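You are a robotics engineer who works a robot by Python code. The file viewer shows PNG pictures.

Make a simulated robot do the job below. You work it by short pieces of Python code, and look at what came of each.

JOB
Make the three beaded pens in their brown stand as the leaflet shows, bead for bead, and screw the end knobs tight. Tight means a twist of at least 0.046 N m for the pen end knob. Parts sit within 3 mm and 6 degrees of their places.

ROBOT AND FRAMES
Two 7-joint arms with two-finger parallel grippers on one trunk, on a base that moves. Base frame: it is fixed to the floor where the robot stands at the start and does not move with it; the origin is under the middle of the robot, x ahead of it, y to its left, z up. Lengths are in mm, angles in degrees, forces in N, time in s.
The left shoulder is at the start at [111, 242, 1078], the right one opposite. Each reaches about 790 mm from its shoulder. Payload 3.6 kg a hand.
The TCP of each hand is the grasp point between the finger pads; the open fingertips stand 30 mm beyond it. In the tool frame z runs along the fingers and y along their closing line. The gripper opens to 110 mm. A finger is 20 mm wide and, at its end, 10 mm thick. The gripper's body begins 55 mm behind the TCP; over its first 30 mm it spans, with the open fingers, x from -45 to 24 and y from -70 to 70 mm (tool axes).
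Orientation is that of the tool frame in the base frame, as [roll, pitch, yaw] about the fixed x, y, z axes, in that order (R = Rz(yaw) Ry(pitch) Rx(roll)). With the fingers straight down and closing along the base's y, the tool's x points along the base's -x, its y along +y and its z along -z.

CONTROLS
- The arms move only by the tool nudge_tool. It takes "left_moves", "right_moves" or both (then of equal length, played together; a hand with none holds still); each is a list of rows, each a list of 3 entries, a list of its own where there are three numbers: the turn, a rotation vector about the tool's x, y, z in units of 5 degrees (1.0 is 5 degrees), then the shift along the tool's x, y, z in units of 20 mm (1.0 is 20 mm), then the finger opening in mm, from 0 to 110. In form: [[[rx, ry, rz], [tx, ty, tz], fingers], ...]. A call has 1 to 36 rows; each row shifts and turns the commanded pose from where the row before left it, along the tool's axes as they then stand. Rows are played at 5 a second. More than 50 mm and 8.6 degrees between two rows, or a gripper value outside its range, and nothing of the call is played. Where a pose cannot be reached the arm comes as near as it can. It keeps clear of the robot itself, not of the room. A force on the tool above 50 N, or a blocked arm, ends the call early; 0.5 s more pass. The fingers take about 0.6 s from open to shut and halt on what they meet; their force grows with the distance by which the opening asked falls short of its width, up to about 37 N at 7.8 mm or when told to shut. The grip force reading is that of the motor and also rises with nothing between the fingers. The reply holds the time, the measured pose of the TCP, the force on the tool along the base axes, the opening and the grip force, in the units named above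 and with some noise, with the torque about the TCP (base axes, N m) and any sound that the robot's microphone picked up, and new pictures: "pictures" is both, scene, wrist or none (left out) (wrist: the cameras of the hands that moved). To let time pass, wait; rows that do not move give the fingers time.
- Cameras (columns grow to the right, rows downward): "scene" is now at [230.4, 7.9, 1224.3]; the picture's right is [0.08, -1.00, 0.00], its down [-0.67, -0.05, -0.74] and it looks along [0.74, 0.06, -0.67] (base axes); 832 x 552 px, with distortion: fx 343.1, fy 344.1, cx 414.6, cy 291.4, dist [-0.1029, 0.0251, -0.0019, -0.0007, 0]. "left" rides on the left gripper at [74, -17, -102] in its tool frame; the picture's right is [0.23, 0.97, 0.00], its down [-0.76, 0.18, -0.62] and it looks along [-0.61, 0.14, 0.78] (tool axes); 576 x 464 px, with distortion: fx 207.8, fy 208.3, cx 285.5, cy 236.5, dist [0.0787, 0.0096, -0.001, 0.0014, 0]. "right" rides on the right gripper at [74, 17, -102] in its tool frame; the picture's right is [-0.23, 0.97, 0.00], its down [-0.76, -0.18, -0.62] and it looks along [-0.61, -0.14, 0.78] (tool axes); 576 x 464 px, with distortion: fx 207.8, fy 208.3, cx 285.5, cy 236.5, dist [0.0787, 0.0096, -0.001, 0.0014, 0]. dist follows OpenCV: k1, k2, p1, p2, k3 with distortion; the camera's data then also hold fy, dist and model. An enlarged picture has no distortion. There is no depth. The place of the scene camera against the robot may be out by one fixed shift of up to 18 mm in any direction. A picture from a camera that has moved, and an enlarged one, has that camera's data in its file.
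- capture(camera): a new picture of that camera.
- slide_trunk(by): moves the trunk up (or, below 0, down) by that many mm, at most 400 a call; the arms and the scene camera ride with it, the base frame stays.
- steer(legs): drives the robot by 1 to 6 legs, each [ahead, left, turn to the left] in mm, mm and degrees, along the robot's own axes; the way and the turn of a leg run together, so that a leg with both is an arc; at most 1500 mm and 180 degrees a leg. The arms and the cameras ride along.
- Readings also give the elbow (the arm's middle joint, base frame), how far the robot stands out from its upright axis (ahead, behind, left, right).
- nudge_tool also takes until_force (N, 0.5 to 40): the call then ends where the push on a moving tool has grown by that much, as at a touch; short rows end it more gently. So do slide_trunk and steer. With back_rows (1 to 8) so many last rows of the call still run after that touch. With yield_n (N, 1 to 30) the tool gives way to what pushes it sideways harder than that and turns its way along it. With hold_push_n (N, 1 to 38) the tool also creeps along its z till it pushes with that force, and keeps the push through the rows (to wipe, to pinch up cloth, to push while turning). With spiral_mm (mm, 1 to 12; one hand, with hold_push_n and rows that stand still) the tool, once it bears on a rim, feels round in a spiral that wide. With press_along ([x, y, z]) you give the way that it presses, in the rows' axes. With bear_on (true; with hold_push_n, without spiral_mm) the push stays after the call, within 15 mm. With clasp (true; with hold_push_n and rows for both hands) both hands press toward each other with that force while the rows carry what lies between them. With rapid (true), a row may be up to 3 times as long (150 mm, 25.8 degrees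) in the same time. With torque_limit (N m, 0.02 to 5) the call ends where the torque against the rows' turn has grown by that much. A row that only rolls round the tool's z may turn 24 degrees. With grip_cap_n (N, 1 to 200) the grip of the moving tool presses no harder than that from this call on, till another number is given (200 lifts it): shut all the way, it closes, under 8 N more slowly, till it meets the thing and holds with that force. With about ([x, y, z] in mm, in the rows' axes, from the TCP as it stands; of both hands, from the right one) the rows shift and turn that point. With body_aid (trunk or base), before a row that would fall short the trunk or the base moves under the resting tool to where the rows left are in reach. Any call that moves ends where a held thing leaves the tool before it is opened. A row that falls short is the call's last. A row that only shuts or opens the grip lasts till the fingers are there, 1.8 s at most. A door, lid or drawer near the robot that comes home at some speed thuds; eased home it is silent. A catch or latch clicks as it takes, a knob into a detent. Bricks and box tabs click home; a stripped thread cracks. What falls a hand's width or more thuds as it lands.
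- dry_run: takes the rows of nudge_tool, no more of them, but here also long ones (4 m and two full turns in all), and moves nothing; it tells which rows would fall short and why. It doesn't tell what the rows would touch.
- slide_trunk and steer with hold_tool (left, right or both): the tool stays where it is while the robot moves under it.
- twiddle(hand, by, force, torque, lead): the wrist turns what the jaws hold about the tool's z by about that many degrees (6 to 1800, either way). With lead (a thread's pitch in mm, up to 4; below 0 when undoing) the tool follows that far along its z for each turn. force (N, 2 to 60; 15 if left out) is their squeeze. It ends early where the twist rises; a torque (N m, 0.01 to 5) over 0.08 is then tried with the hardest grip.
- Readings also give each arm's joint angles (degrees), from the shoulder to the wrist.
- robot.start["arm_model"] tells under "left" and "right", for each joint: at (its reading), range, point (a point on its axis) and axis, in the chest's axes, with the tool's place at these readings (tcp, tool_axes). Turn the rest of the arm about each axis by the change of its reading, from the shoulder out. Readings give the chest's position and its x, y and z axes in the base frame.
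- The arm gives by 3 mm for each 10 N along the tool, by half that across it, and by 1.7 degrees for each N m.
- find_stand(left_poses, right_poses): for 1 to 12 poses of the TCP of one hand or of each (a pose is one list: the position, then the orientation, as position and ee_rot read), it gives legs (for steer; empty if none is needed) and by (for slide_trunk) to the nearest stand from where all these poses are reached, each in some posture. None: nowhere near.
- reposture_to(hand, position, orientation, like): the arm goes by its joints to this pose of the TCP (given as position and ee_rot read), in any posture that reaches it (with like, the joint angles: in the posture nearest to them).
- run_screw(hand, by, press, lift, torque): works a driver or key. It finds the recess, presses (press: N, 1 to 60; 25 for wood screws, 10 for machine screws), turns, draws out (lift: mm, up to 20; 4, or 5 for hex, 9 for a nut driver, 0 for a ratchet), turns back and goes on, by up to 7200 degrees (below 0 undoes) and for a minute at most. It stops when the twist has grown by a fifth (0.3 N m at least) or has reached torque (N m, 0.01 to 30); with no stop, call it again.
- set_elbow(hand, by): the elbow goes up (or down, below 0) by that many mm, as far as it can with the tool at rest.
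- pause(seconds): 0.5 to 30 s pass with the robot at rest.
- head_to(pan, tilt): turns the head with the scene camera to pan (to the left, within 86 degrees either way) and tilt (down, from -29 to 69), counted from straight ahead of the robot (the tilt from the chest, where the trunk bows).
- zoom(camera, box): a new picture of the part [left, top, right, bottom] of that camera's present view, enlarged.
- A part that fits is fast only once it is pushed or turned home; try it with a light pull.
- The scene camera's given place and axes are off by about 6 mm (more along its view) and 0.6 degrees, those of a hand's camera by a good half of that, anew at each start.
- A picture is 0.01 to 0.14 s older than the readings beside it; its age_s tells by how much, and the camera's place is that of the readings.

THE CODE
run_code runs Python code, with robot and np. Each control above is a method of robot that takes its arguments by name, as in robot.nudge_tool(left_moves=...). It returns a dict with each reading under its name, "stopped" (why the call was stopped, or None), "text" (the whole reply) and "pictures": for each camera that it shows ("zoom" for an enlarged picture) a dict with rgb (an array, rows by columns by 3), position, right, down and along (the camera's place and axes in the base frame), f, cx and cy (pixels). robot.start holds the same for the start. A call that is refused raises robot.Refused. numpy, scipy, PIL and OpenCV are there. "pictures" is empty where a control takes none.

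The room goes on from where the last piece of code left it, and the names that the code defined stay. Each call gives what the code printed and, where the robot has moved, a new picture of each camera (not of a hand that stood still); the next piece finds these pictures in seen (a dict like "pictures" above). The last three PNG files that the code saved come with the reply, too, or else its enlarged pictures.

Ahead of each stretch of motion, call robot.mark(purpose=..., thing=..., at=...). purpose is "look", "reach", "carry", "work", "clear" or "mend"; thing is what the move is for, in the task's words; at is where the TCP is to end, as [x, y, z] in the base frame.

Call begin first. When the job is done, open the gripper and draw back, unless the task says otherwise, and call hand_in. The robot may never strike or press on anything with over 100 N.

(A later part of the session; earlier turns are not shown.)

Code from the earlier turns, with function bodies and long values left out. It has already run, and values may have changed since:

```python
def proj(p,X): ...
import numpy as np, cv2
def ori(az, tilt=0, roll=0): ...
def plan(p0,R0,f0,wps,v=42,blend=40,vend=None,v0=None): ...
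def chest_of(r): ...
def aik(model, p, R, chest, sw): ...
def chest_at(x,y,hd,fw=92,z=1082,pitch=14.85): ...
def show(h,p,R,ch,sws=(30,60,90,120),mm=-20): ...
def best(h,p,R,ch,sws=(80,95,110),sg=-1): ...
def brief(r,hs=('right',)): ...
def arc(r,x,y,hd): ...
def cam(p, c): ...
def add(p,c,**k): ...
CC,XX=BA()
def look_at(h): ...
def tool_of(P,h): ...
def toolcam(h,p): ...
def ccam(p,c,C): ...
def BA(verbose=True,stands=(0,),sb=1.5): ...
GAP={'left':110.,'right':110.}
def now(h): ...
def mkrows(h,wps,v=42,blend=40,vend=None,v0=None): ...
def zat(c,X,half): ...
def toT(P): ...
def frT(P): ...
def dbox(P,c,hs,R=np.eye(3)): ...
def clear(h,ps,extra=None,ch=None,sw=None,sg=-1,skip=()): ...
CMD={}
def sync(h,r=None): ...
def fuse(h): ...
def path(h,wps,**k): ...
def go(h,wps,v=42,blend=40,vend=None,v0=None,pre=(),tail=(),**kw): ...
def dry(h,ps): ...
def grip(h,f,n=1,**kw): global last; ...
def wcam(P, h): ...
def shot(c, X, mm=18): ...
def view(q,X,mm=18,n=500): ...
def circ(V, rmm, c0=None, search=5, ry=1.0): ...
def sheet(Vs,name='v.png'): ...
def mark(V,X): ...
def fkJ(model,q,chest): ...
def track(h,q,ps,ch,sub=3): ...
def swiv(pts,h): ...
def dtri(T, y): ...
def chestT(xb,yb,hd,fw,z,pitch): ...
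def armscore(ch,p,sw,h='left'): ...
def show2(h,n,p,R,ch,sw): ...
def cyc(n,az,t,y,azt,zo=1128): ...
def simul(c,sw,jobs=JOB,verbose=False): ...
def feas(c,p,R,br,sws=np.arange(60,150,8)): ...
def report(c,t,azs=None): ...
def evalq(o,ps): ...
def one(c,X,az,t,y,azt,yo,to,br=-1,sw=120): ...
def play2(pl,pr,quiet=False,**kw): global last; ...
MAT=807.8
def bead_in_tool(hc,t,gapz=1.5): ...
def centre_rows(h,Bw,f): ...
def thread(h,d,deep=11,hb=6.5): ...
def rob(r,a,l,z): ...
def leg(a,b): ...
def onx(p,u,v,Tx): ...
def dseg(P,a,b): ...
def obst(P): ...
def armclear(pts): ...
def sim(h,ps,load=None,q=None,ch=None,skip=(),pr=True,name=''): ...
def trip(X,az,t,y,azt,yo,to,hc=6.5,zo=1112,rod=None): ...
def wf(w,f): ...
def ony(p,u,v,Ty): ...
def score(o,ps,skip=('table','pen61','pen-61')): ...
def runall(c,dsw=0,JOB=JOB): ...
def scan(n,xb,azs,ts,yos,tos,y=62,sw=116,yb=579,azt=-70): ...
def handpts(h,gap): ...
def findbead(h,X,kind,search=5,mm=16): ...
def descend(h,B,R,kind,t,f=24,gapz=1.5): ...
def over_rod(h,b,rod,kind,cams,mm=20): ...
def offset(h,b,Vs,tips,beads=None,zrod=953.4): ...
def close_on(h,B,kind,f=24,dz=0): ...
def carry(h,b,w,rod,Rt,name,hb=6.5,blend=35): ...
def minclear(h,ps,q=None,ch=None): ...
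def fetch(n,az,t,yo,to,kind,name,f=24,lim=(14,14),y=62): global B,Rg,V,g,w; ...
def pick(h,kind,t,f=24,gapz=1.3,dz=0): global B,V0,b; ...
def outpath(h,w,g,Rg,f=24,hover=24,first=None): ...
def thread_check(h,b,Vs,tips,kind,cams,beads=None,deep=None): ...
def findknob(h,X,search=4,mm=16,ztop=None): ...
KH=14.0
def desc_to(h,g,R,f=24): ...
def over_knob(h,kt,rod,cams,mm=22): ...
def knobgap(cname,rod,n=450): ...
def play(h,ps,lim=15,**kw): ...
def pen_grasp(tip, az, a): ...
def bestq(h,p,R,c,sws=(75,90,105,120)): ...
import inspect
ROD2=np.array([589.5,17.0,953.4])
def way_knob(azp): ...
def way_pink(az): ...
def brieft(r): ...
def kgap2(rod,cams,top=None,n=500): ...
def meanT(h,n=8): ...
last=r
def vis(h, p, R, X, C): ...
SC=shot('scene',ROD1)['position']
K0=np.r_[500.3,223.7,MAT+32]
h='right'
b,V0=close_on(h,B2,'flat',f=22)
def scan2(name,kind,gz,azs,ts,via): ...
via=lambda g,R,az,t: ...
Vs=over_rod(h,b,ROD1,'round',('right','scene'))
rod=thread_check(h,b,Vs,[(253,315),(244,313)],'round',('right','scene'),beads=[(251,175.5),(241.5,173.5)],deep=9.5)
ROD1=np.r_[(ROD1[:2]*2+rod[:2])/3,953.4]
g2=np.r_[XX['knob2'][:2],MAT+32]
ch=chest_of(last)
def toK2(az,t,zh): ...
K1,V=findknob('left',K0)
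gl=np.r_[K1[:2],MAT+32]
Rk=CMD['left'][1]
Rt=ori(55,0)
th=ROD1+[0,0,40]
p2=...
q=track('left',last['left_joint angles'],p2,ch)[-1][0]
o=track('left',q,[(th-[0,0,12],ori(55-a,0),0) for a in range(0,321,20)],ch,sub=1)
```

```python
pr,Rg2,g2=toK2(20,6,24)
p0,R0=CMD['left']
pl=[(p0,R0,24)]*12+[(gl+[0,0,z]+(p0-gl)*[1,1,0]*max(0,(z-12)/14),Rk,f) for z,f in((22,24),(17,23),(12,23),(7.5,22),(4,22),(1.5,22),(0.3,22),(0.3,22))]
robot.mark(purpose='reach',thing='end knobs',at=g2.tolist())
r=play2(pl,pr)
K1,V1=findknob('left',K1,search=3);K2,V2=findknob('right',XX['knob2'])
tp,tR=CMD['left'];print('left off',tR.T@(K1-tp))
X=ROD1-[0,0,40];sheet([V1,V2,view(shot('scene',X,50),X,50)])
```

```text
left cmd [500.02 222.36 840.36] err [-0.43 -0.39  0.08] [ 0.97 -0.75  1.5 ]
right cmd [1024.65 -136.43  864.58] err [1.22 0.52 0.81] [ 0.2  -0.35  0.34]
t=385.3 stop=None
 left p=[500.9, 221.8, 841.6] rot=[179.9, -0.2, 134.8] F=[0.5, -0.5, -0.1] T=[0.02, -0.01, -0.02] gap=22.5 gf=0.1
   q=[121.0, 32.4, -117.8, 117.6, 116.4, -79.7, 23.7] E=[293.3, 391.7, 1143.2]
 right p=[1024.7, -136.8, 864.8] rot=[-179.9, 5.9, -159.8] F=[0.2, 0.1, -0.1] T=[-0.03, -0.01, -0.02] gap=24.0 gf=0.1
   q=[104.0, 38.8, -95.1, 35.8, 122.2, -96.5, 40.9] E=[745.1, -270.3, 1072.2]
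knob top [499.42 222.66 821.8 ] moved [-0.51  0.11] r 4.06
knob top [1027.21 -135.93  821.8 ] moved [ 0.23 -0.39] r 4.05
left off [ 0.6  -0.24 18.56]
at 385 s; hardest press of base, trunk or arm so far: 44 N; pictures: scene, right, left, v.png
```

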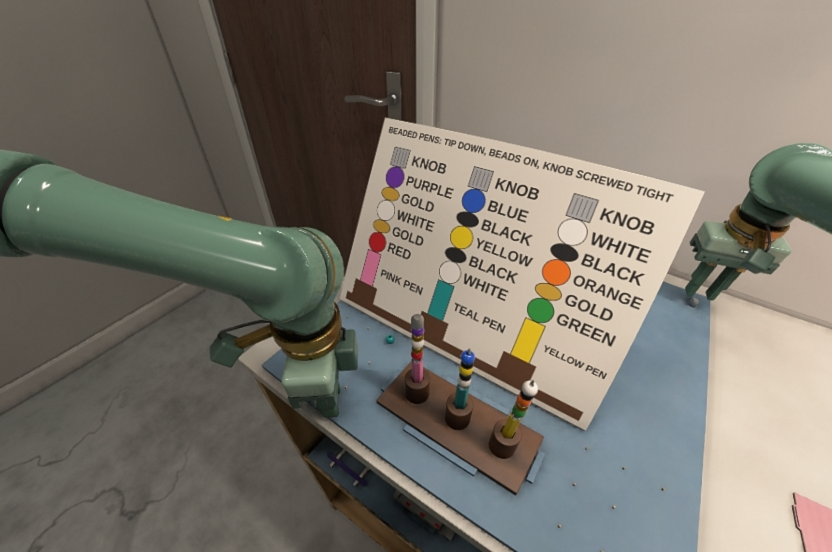

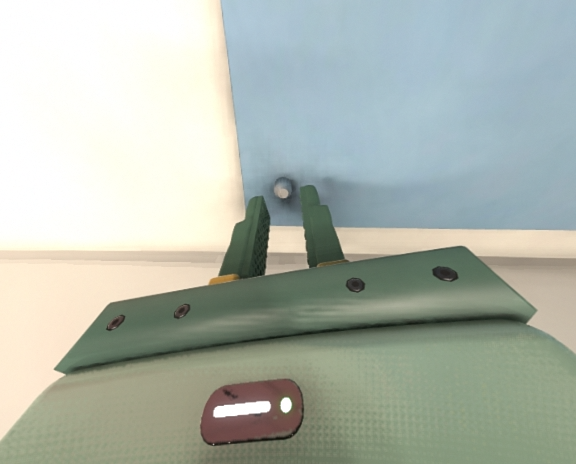

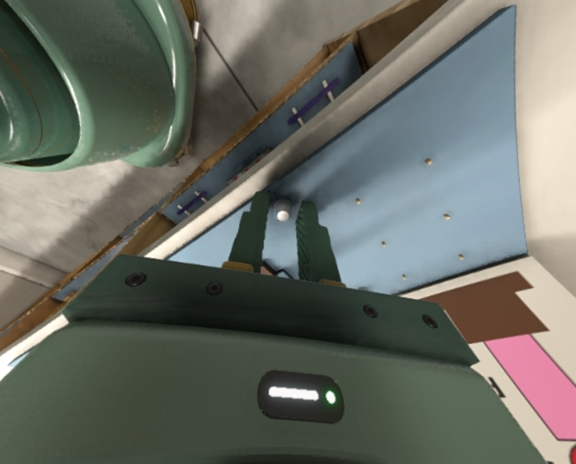

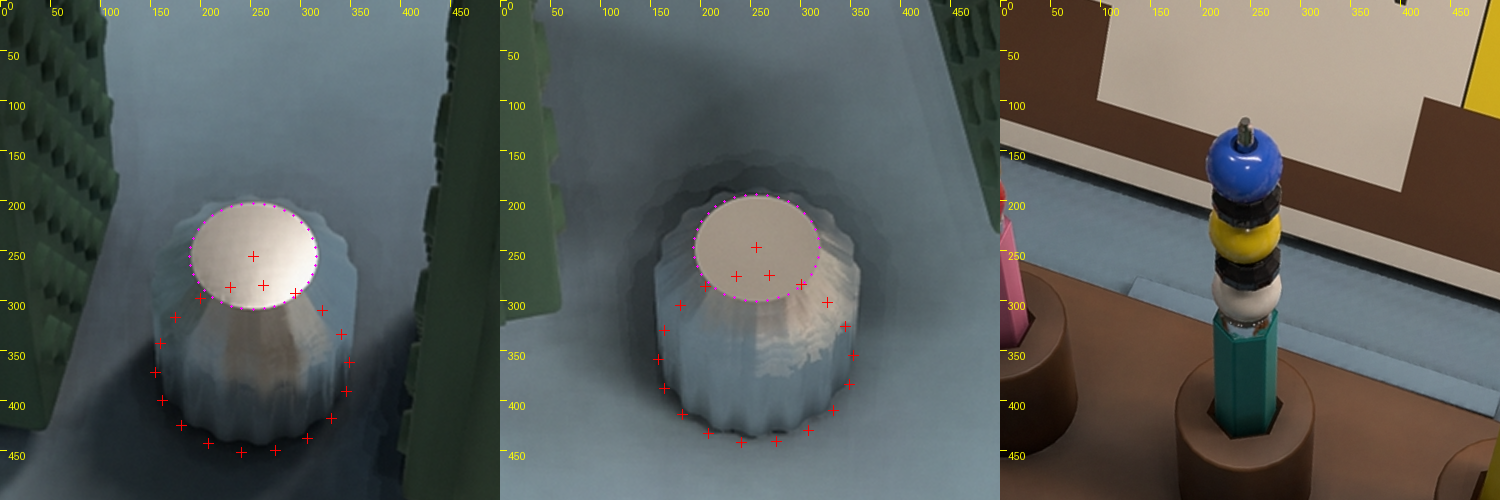

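```python
g2=np.r_[K2[:2],MAT+7.5]-Rg2@[0,0,25.3]
r=desc_to('right',g2,Rg2,f=22)
K2,V2=findknob('right',K2,search=3);tp,tR=CMD['right'];off=tR.T@(K2-tp);print('right off',off)
assert abs(off[1])<1.5
lp,lR=CMD['left'];p1=tp+tR@[0,off[1],0]
pr=[(tp,tR,22)]+([(p1,tR,22)] if abs(off[1])>0.3 else [])+[(p1,tR,0)]
pl=[(lp,lR,22)]*(len(pr)-1)+[(lp,lR,0)]
r=play2(pl,pr,grip_cap_n=18)
K1,V1=findknob('left',K1,search=2);K2,V2=findknob('right',K2,search=2)
ktL=CMD['left'][1].T@(K1-CMD['left'][0]);ktR=CMD['right'][1].T@(K2-CMD['right'][0]);print(ktL,ktR)
sheet([V1,V2])
```

```text
t=386.8 stop=None
 right p=[1024.8, -136.5, 841.4] rot=[-180.0, 5.7, -160.1] F=[-0.3, 0.9, 0.9] T=[-0.05, -0.02, 0.01] gap=22.4 gf=0.0
   q=[101.3, 38.0, -94.5, 34.3, 120.8, -93.5, 39.3] E=[743.7, -266.0, 1059.7]
  cmd [1024.82 -136.74  840.51] err (array([ 0.79,  0.68, -0.43]), array([0.07, 0.34, 0.94]), array([-0.01,  0.18, -0.12]))
knob top [1026.37 -136.75  821.8 ] moved [-0.85 -0.81] r 4.13
right off [ 0.5  -0.54 18.76]
left cmd [499.96 222.49 840.32] err [-0.74  0.8  -1.26] [0.28 0.24 0.94]
right cmd [1024.93 -137.3   840.61] err [-0.15 -0.22  0.44] [-0.6  -0.35  0.59]
t=388.1 stop=None
 left p=[500.3, 222.6, 841.3] rot=[179.9, -0.2, 134.8] F=[0.1, 1.0, 1.7] T=[0.0, 0.0, 0.02] gap=12.5 gf=16.7
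   q=[121.0, 32.6, -117.8, 117.6, 116.5, -79.7, 23.7] E=[291.7, 393.3, 1142.4]
 right p=[1024.4, -137.6, 841.1] rot=[179.9, 6.0, -160.2] F=[-0.1, 0.5, -0.5] T=[-0.01, -0.01, 0.0] gap=12.5 gf=17.6
   q=[101.3, 38.5, -94.5, 35.2, 120.6, -93.1, 39.5] E=[743.2, -270.8, 1060.3]
knob top [500.04 222.23 821.8 ] moved [ 0.62 -0.43] r 4.00
knob top [1027.39 -136.45  821.8 ] moved [1.02 0.29] r 4.09
[-0.29 -0.15 18.52] [-0.63 -0.05 18.98]
at 388 s; hardest press of base, trunk or arm so far: 44 N; pictures: scene, right, left, v.png
```

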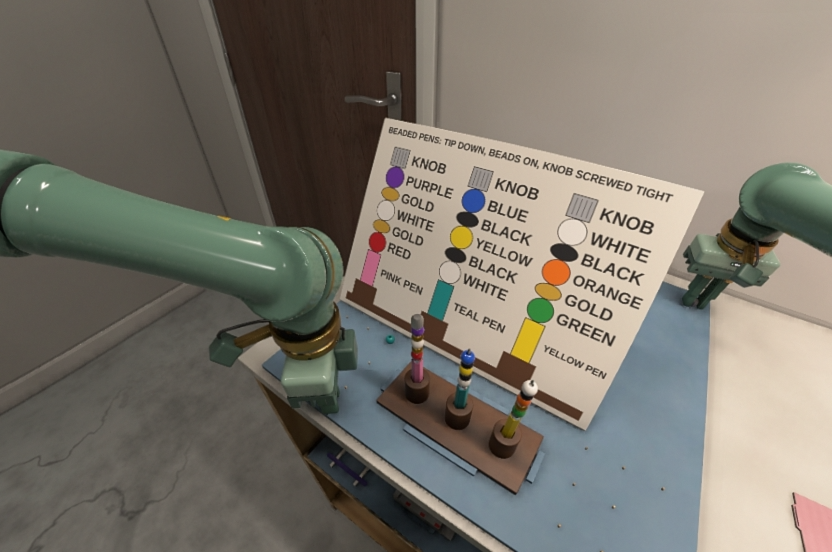

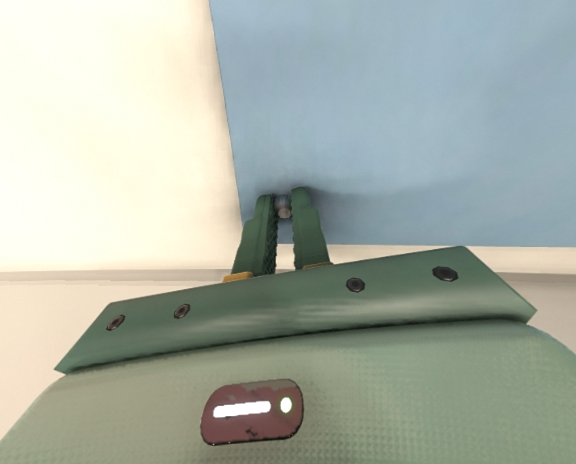

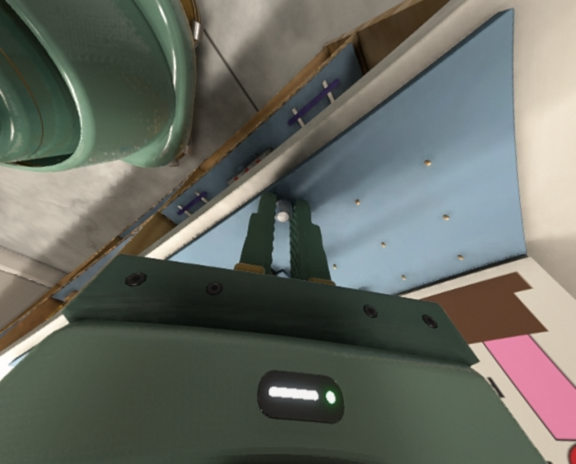

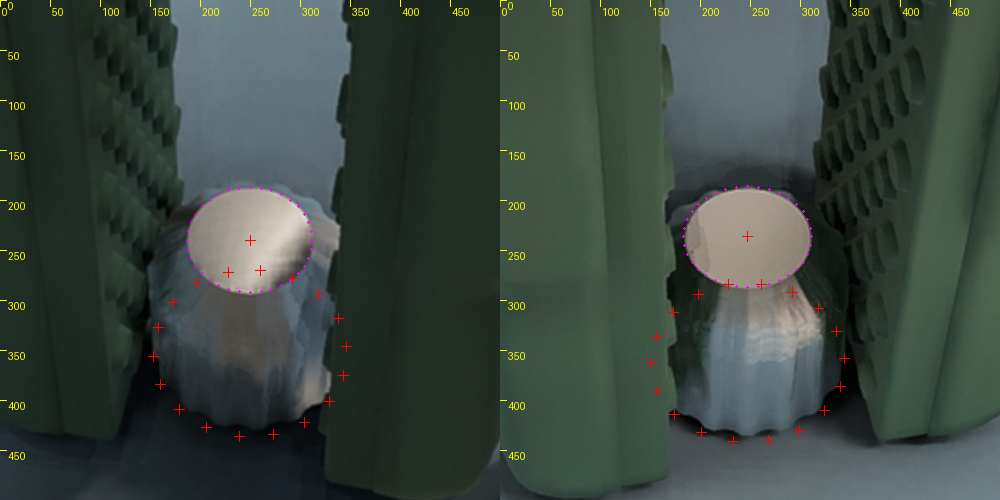

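```python
lp,lR=CMD['left'];Rt=ori(52,0);th=ROD1+[0,0,KH+8]-Rt@ktL
pl=plan(lp,lR,0,[(lp+[0,0,70],ori(-40,0),0),(np.array([505,170,1000.]),ori(0,0),0),(np.array([555,100,1026.]),ori(40,0),0),(th+[0,0,16],Rt,0),(th,Rt,0)],blend=35,vend=6)
sim('left',pl,[np.array([0,0,33.])])
rp,rR=CMD['right']
pr=plan(rp,rR,0,[(rp+[-6,-2,50],rR,0),(np.array([900,-175,950.]),ori(28,6),0),(np.array([740,-165,1000.]),ori(38,6),0)],blend=35,v=32)
sim('right',pr,[np.array([0,0,33.])]);print(minclear('right',pr),len(pl),len(pr))
robot.mark(purpose='carry',thing='end knob for the teal pen',at=(th-[0,0,11]).tolist())
r=play2(pl,pr)
Vs=over_knob('left',ktL,ROD1,('left','scene'));sheet(Vs)
```

```text
left 16 rows; arm {} err 0.0 sw 147 [153, -2, -124, 97, 163, -72, 106] {'load-pen0': (5.9, 15), 'hand-pen0': (8.9, 15), 'load-table': (17.8, 0), 'hand-table': (20.8, 0)}
 right 13 rows; arm {} err 0.0 sw 87 [132, 74, -97, 125, 143, -119, 89] {'load-table': (17.3, 0), 'hand-table': (19.2, 0)}
(np.float64(82.91389149127394), 51.9) 17 14
left cmd [584.17  80.01 994.03] err [-0.9  -0.47 -0.27] [-0.52 -0.39  1.38]
right cmd [ 739.85 -164.93 1000.06] err [0.44 0.28 0.78] [-1.9  0.4 -0.2]
t=391.8 stop=None
 left p=[583.8, 79.7, 995.3] rot=[179.8, 0.3, -128.2] F=[0.3, -0.2, -0.1] T=[0.03, 0.02, 0.0] gap=12.5 gf=17.1
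   q=[141.7, 3.7, -110.7, 97.1, 151.0, -85.0, 121.9] E=[370.6, 258.8, 1259.3]
 right p=[738.1, -164.6, 999.8] rot=[-179.8, 5.9, -142.1] F=[0.4, 0.1, 0.1] T=[-0.02, 0.03, -0.01] gap=12.5 gf=17.1
   q=[132.1, 73.6, -98.0, 125.6, 142.8, -119.1, 89.7] E=[684.9, -457.5, 1128.7]
left top px [249.47 180.13  48.53]
scene top px [249.7  171.18  44.83]
at 392 s; hardest press of base, trunk or arm so far: 44 N; pictures: scene, right, left, v.png
```

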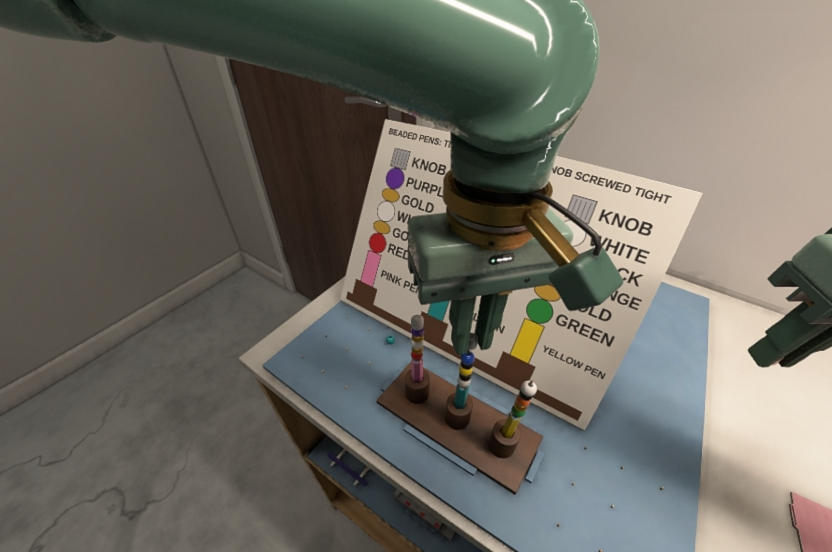

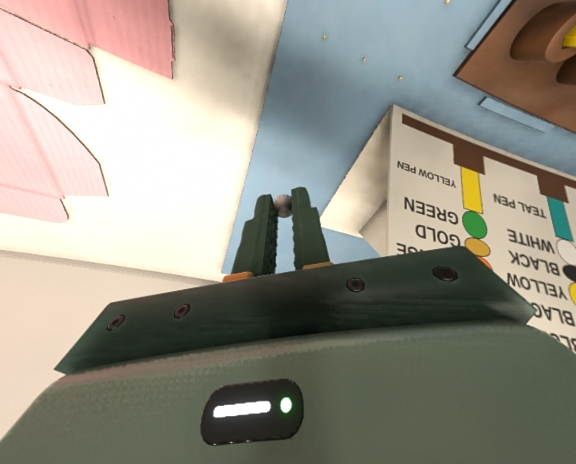

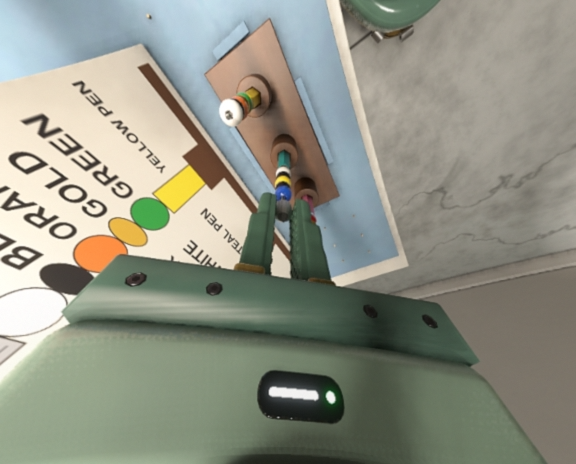

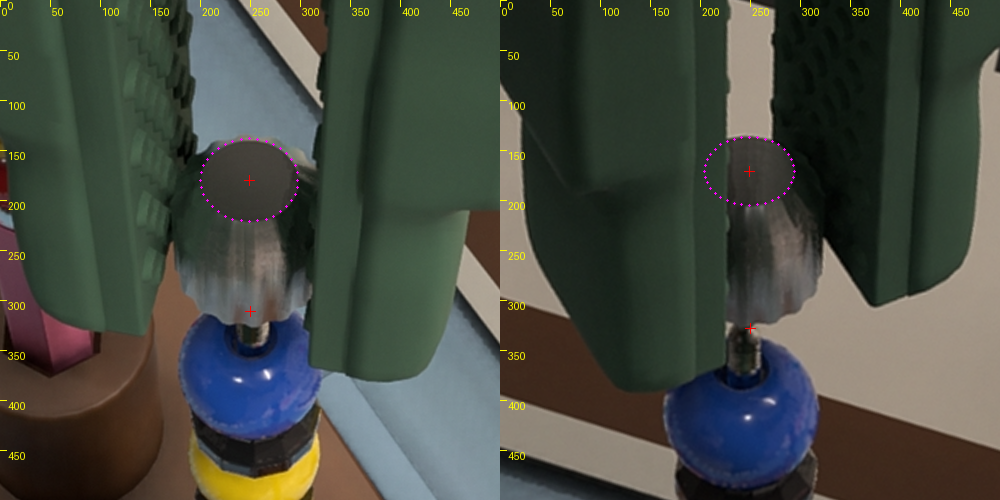

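```python
h='left';tp,tR=CMD[h];d=np.array([0.75,0.8,0]);z0=tp[2]
ps=[(tp,tR,0)]+[(tp+d-[0,0,z],tR,0) for z in(3,6,8,10,11.5,13,14.5,16)]
r=play(h,ps,until_force=2.5)
print('went',z0-CMD[h][0][2])
X=ROD1+[0,0,-2];sheet([view(shot(k,X),X,18) for k in('left','scene')])
```

```text
t=393.7 stop=stopped in row 7 (left hand): the force on the tool changed by as much as was asked; the commanded pose now lies on the row's line, as far along as the tool got
 left p=[584.6, 81.2, 983.8] rot=[179.9, 0.3, -128.3] F=[-0.7, 0.1, 2.1] T=[-0.02, 0.03, -0.02] gap=12.5 gf=16.4
   q=[140.5, 3.5, -111.4, 97.3, 149.2, -83.8, 121.7] E=[369.7, 260.6, 1253.4]
  cmd [584.38  80.45 984.01] err None
went 10.023542514262545
at 394 s; hardest press of base, trunk or arm so far: 44 N; pictures: scene, left, v.png
```

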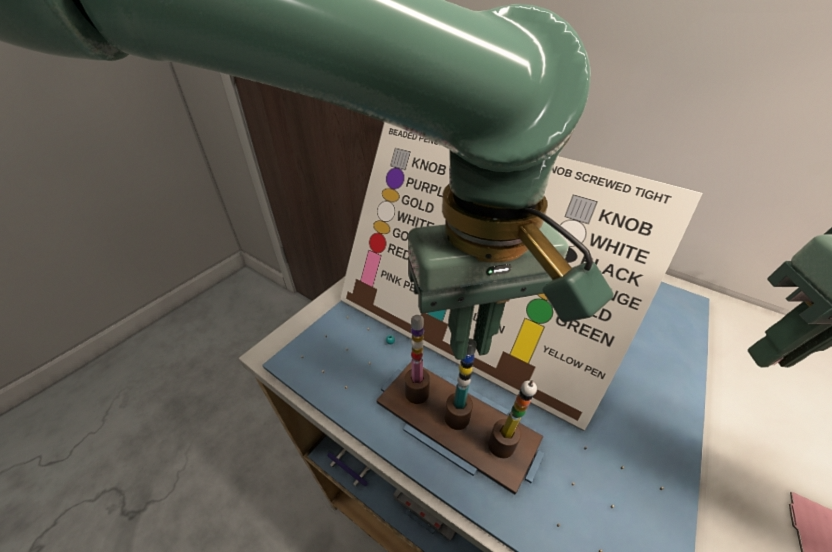

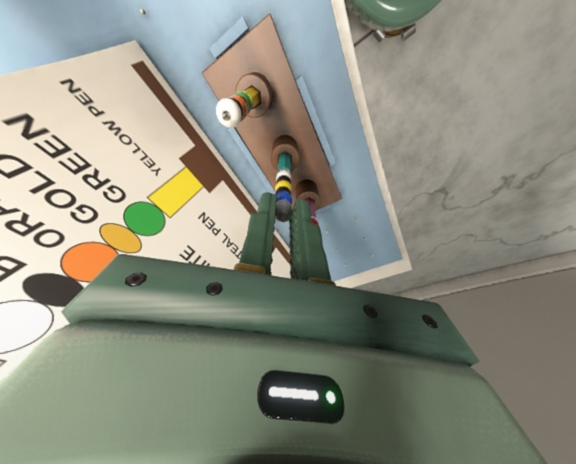

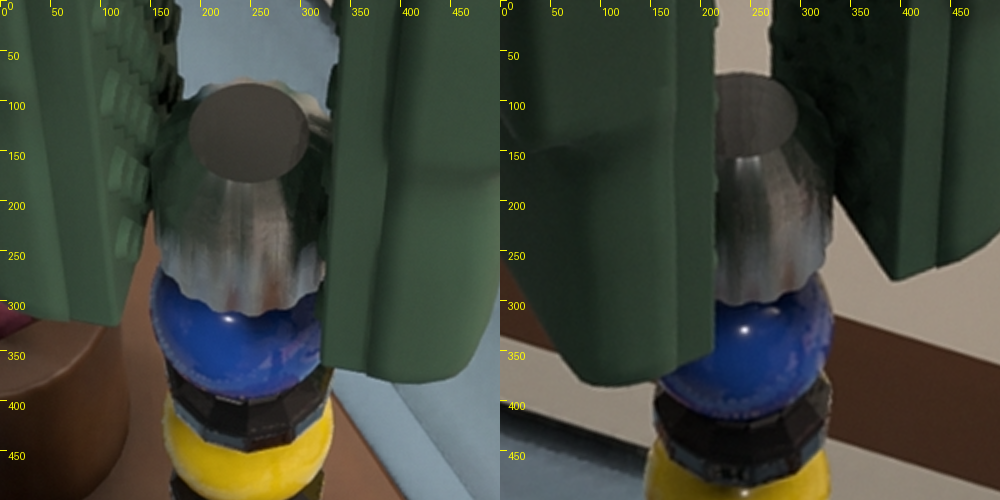

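```python
robot.mark(purpose='work',thing='end knob of the teal pen',at=(CMD[h][0]-[0,0,2.5]).tolist())
rows=[[[0,0,2.4],[0,0,0],0]]*23
print(robot.dry_run(left_moves=rows)['text'][:300])
other='right_'
r=robot.nudge_tool(left_moves=rows,hold_push_n=3,torque_limit=0.07);brieft(r)
last=r;sync(h,r)
X=ROD1+[0,0,-2];sheet([view(shot(k,X),X,18) for k in('left','scene')])
```

```text
every row is in reach
clock: 398.8
left_position: [586.7, 79.5, 982.2]
left_ee_rot: [180.0, -0.1, -44.2]
left_force: [0.0, 1.1, 1.7]
left_wrist_torque: [0.01, -0.03, 0.04]
left_finger_gap: 12.4
left_grip_force: 15.7
left_joint angles: [96.2, 1.6, -63.7, 97.3, 153.8, -159.0, -97.0]
left_elbow: [419.3, 281.1, 1050.1]
left joints allow a turn about the tool's z of: [80.0, -340.0]
hardest press of base, trunk or arm so far: 44 N
stops so far: 2
at 399 s; hardest press of base, trunk or arm so far: 44 N; pictures: scene, left, v.png
```

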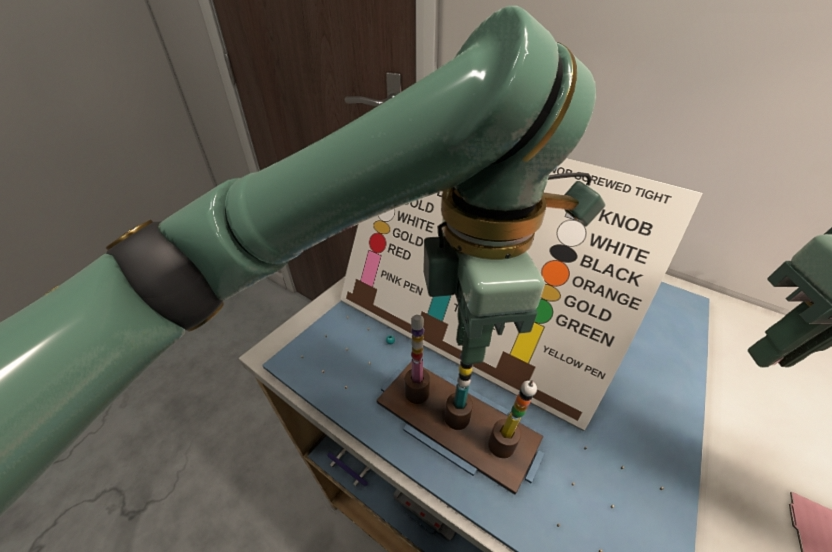

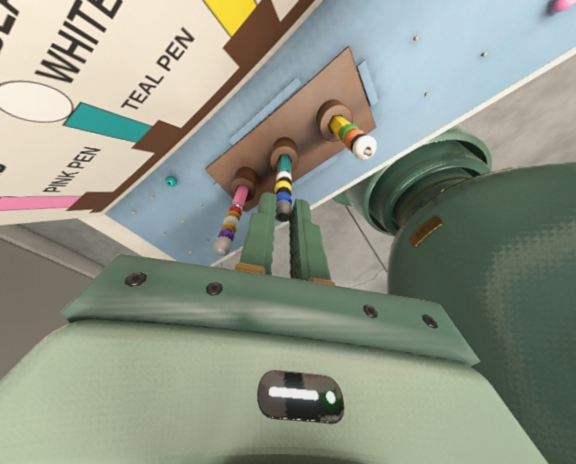

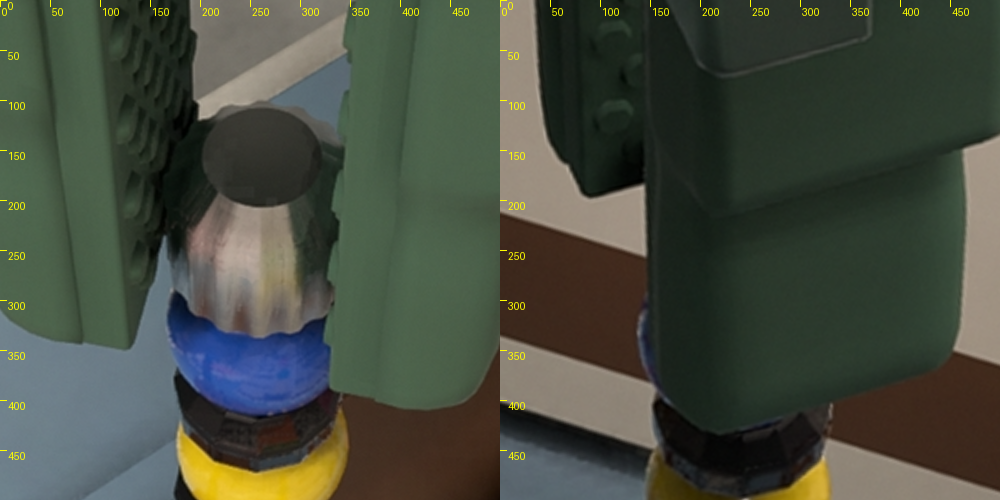

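```python
def backstroke(h,n=13,f=21,shift=None):
    global last
    rows=[[[0,0,0],[0,0,0],f]]+[[[0,0,-4.79],[0,0,0],f]]*n
    if shift is not None: rows[1]=[[0,0,-1.7],list(np.array(shift)/20),f]
    t=robot.dry_run(**{h+'_moves':rows})['text']
    assert t.startswith('every row'),t
    r=robot.nudge_tool(**{h+'_moves':rows});last=r;sync(h,r);GAP[h]=f
    print('back',r['stopped'],r[h+'_position'],r[h+'_ee_rot'],r[h+'_joint angles']);return r
def stroke(h,deg=312,step=12,tl=0.07,lead=0.5):
    global last
    n=int(round(deg/step))
    r=robot.nudge_tool(**{h+'_moves':[[[0,0,0],[0,0,0],0]]},grip_cap_n=18);y0=r[h+'_ee_rot'][2];print('grip',r[h+'_finger_gap'],r[h+'_force'])
    rows=[[[0,0,step/5],[0,0,lead*step/360/20],0]]*n
    r=robot.nudge_tool(**{h+'_moves':rows},torque_limit=tl);last=r;sync(h,r);GAP[h]=0
    print('stroke',r['stopped'],'turned %.0f'%((y0-r[h+'_ee_rot'][2])%360),r[h+'_position'],'F',r[h+'_force'],'T',r[h+'_wrist_torque'],r[h+'_finger_gap'])
    for l in r['text'].split('\n'):
        if 'leant' in l or 'heard' in l or 'sound' in l or 'allow' in l:print('!!',l)
    return r
backstroke(h)
Va=kgap2(ROD1,['left','scene']);sheet(Va)
```

```text
back None [584.9, 81.0, 981.4] [180.0, -0.1, -92.7] [146.8, 0.6, -119.0, 97.4, 154.7, -75.4, 148.7]
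left [241.1 151.3  59. ] [241.6 310.7  94.8]
scene [240.5 192.   57.8] [230.7 332.7  98.2]
top [583.31  81.21 960.43] [1.26, 1.26] bead [583.97  81.17 941.4 ] [0.44, 0.44] d [-0.66  0.04 19.03]
at 402 s; hardest press of base, trunk or arm so far: 44 N; pictures: scene, left, v.png
```

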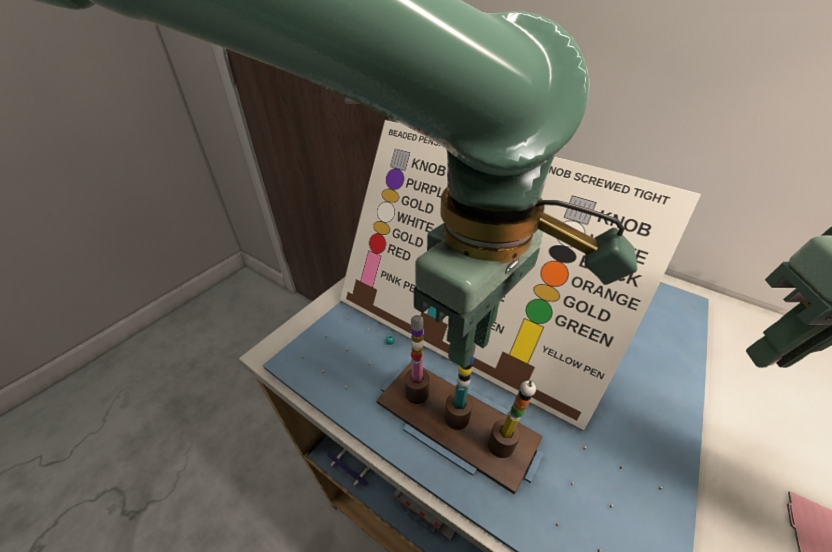

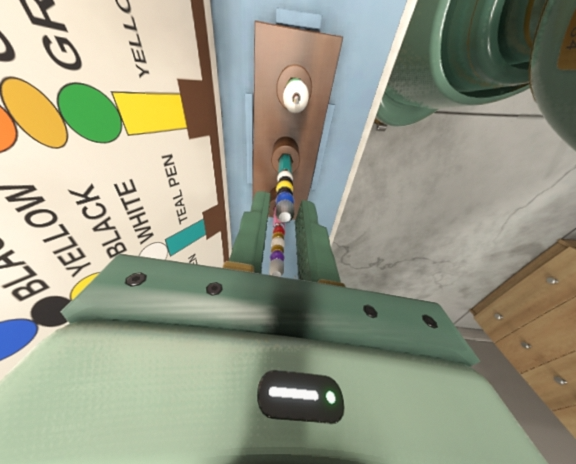

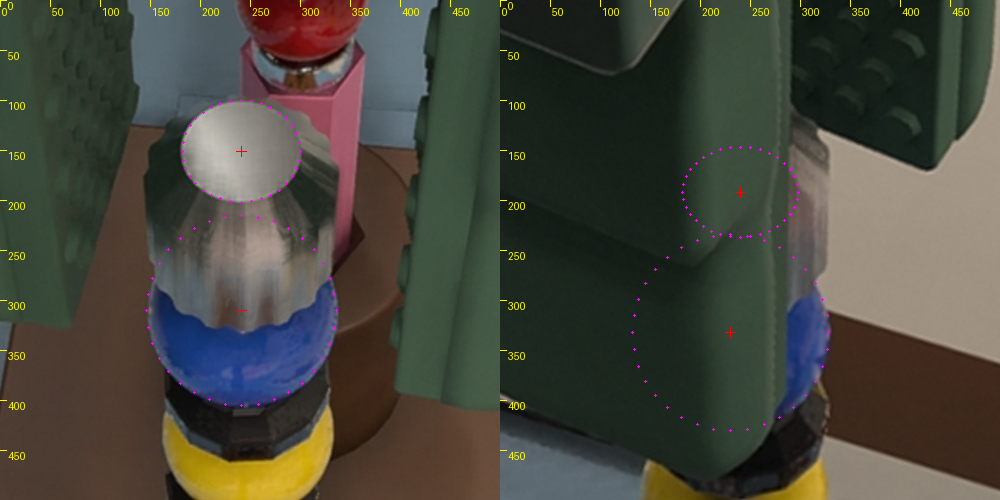

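```python
def gapL(h,rod):
    X=rod+[0,0,-2];V=view(shot(h,X),X,18,n=500);el=abs(V['along'][2])
    c=circ(V,4.03,proj(V,rod+[0,0,9]),3.5,ry=el);c2=circ(V,7.05,proj(V,rod-[0,0,12.3]),3.5)
    print('px',np.round(c,1),np.round(c2,1),'dy %.1f'%(c2[1]-c[1]));return V
Vg=[]
for i in range(2):
    r=stroke(h);Vg.append(gapL(h,ROD1))
    if r['stopped']:break
    backstroke(h);Vg.append(gapL(h,ROD1))
sheet(Vg)
```

```text
grip 12.6 [0.3, 0.4, 1.3]
stroke None turned 312 [585.5, 80.9, 981.5] F [0.2, -0.2, 1.6] T [0.02, -0.01, -0.02] 12.5
!! left joints allow a turn about the tool's z of: [70.0, -340.0]
px [257.7 164.8  59.7] [256.3 327.8  87.8] dy 163.0
back None [585.4, 78.8, 981.8] [179.8, 0.1, -93.3] [146.8, 0.6, -118.4, 97.2, 155.0, -76.4, 148.6]
px [257.4 162.   58.9] [254.2 317.2  95.4] dy 155.2
grip 12.9 [-0.4, 0.2, 2.5]
stroke None turned 312 [584.8, 80.1, 982.0] F [0.0, 0.9, 1.9] T [-0.01, -0.02, 0.02] 12.8
!! left joints allow a turn about the tool's z of: [70.0, -340.0]
px [259.8 156.1  59.5] [259.7 310.9  92.9] dy 154.8
back None [585.1, 80.5, 982.2] [179.8, 0.2, -94.0] [146.7, 0.7, -118.2, 97.2, 154.7, -76.7, 148.2]
px [239.  158.5  58.7] [238.  307.8  96.6] dy 149.3
at 422 s; hardest press of base, trunk or arm so far: 44 N; pictures: scene, v.png
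```

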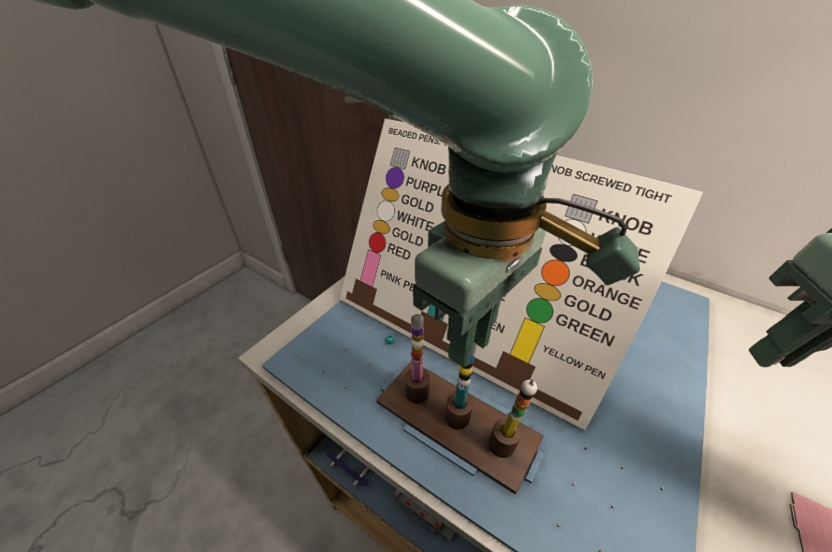

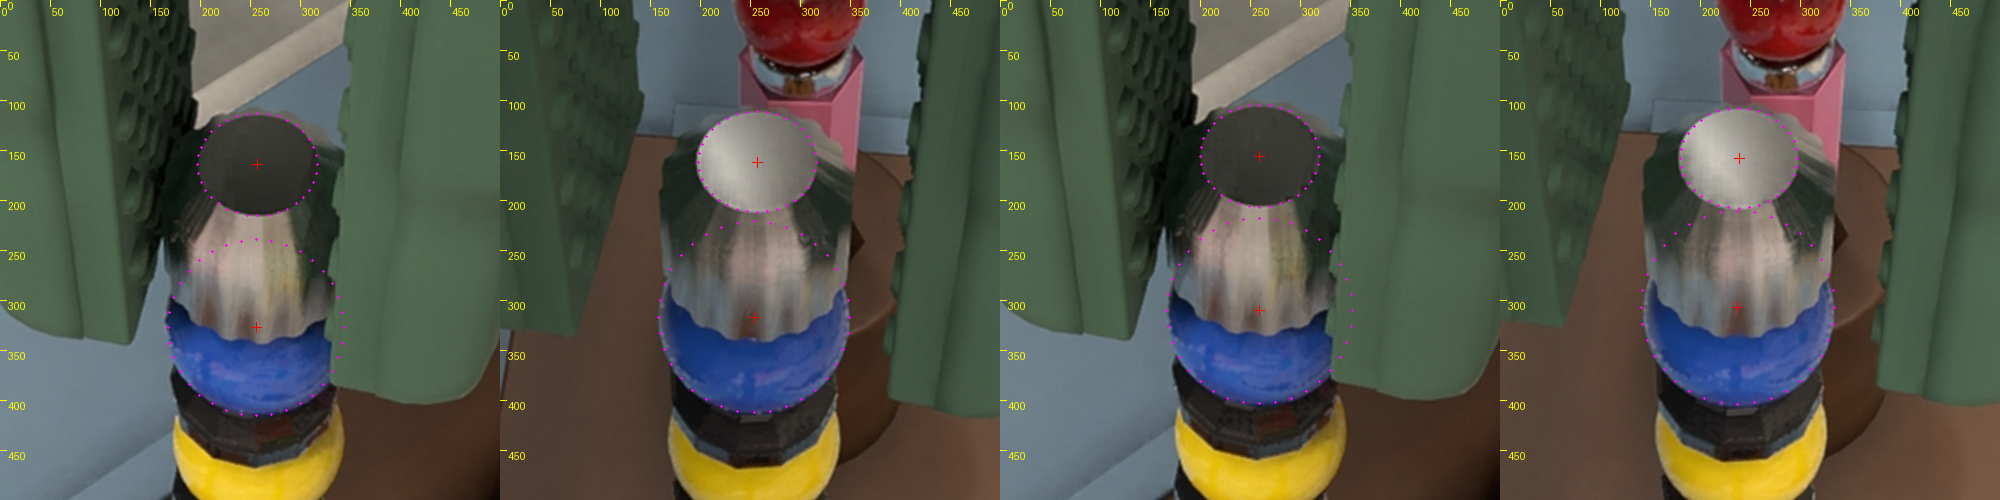

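```python
r=stroke(h,deg=315,step=9);sheet([gapL(h,ROD1)])
if r['stopped']: Tm=meanT(h,6)
```

```text
grip 12.7 [-0.3, 0.0, 1.1]
stroke None turned 315 [586.3, 80.3, 982.0] F [-0.3, 0.1, -0.1] T [0.03, -0.01, -0.02] 12.6
!! left joints allow a turn about the tool's z of: [70.0, -350.0]
px [262.8 189.   59.6] [263.4 333.7  95.1] dy 144.7
at 430 s; hardest press of base, trunk or arm so far: 44 N; pictures: scene, left, v.png
```

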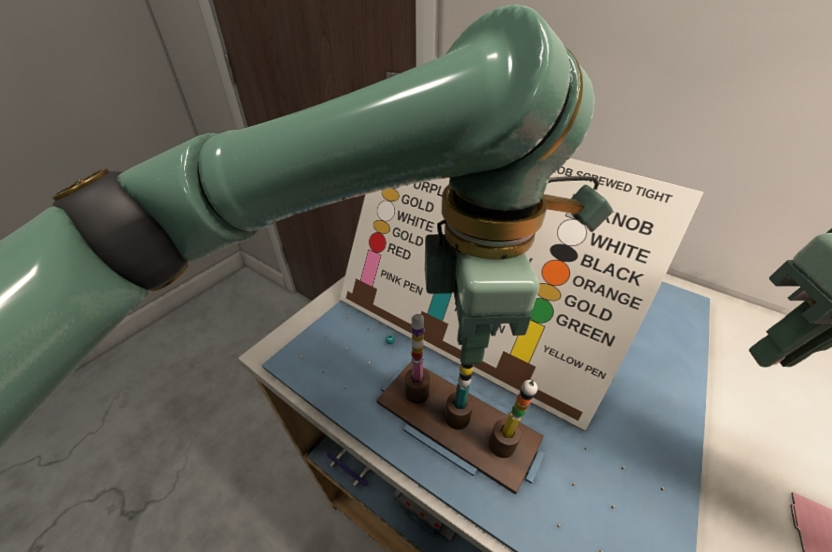

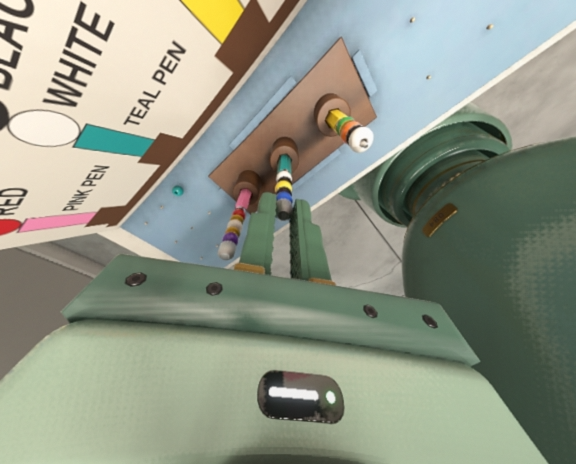

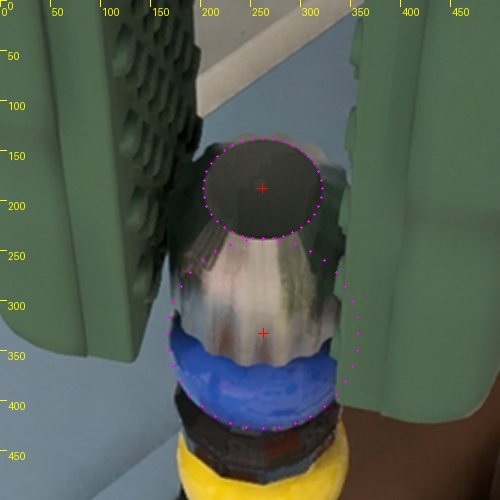

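```python
backstroke(h);Va=gapL(h,ROD1)
r=stroke(h,deg=315,step=9);sheet([Va,gapL(h,ROD1)])
if r['stopped']: Tm=meanT(h,6)
```

```text
back None [586.5, 80.7, 981.9] [179.9, 0.0, -97.7] [146.7, 0.6, -118.6, 97.3, 154.7, -76.0, 144.1]
px [270.9 170.7  59. ] [266.7 315.6  94.9] dy 144.9
grip 12.8 [0.1, 0.1, 1.2]
stroke stopped in row 28 (left hand): the torque grew by the amount asked; the commanded pose is now the measured one turned 243 [585.0, 78.8, 981.4] F [0.3, 0.6, 0.1] T [0.06, 0.01, 0.05] 12.1
!! left joints allow a turn about the tool's z of: [140.0, -280.0]
px [246.7 160.8  59.6] [254.1 308.9  97.5] dy 148.1
T [0.06  0.    0.038] Tz [0.04 0.02 0.06 0.02 0.03 0.06] F [0.08 0.47 0.13] P [585.    78.83 981.47]
at 445 s; hardest press of base, trunk or arm so far: 44 N; pictures: scene, left, v.png
```

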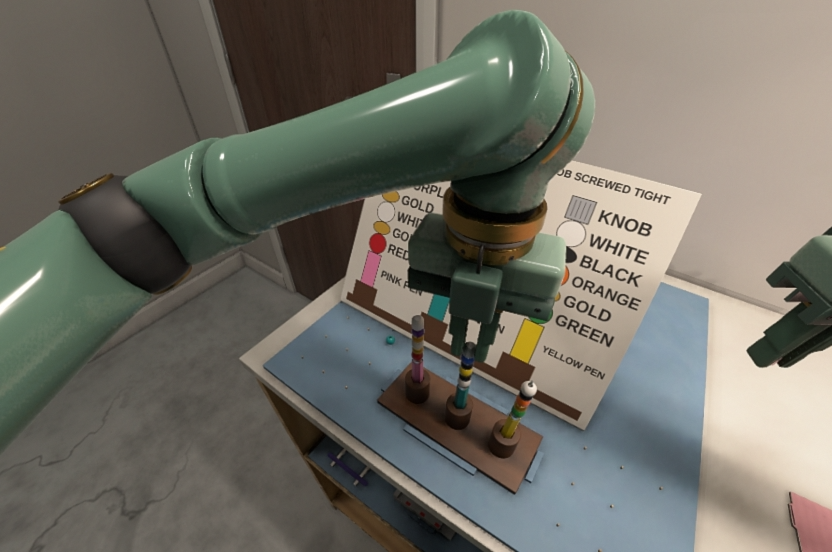

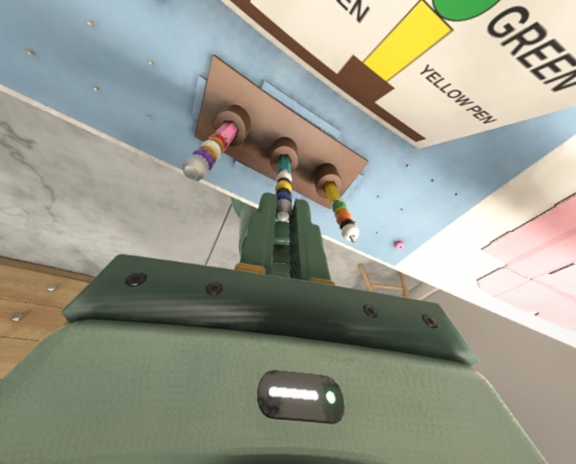

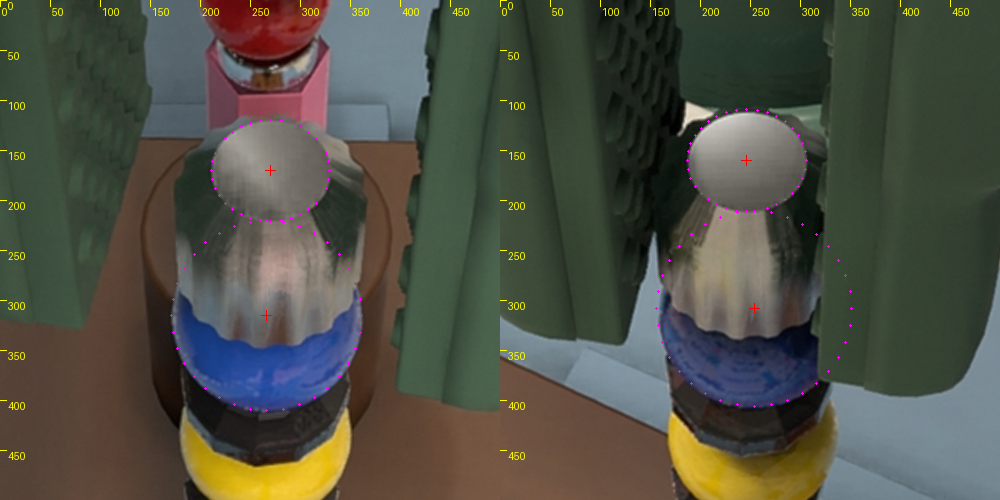

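```python
rows=[[[0,0,0.5],[0,0,0],0]]*5
r=robot.nudge_tool(left_moves=rows,torque_limit=0.07);brieft(r)
last=r;sync('left',r)
Tm=meanT('left',6)
```

```text
clock: 447.0
left_position: [584.8, 80.0, 981.6]
left_ee_rot: [-179.8, 0.3, 7.1]
left_force: [-0.1, -1.2, 1.3]
left_wrist_torque: [-0.04, -0.02, 0.1]
left_finger_gap: 12.1
left_grip_force: 16.3
left_joint angles: [104.1, 4.9, -72.8, 97.2, 143.6, -137.0, -63.4]
left_elbow: [413.2, 298.5, 1089.3]
left joints allow a turn about the tool's z of: [130.0, -290.0]
hardest press of base, trunk or arm so far: 44 N
stops so far: 2
T [-0.048  0.013  0.075] Tz [0.08 0.08 0.07 0.08 0.07 0.07] F [ 0.12 -0.56  1.11] P [584.78  80.2  981.42]
at 450 s; hardest press of base, trunk or arm so far: 44 N; pictures: scene, left
```

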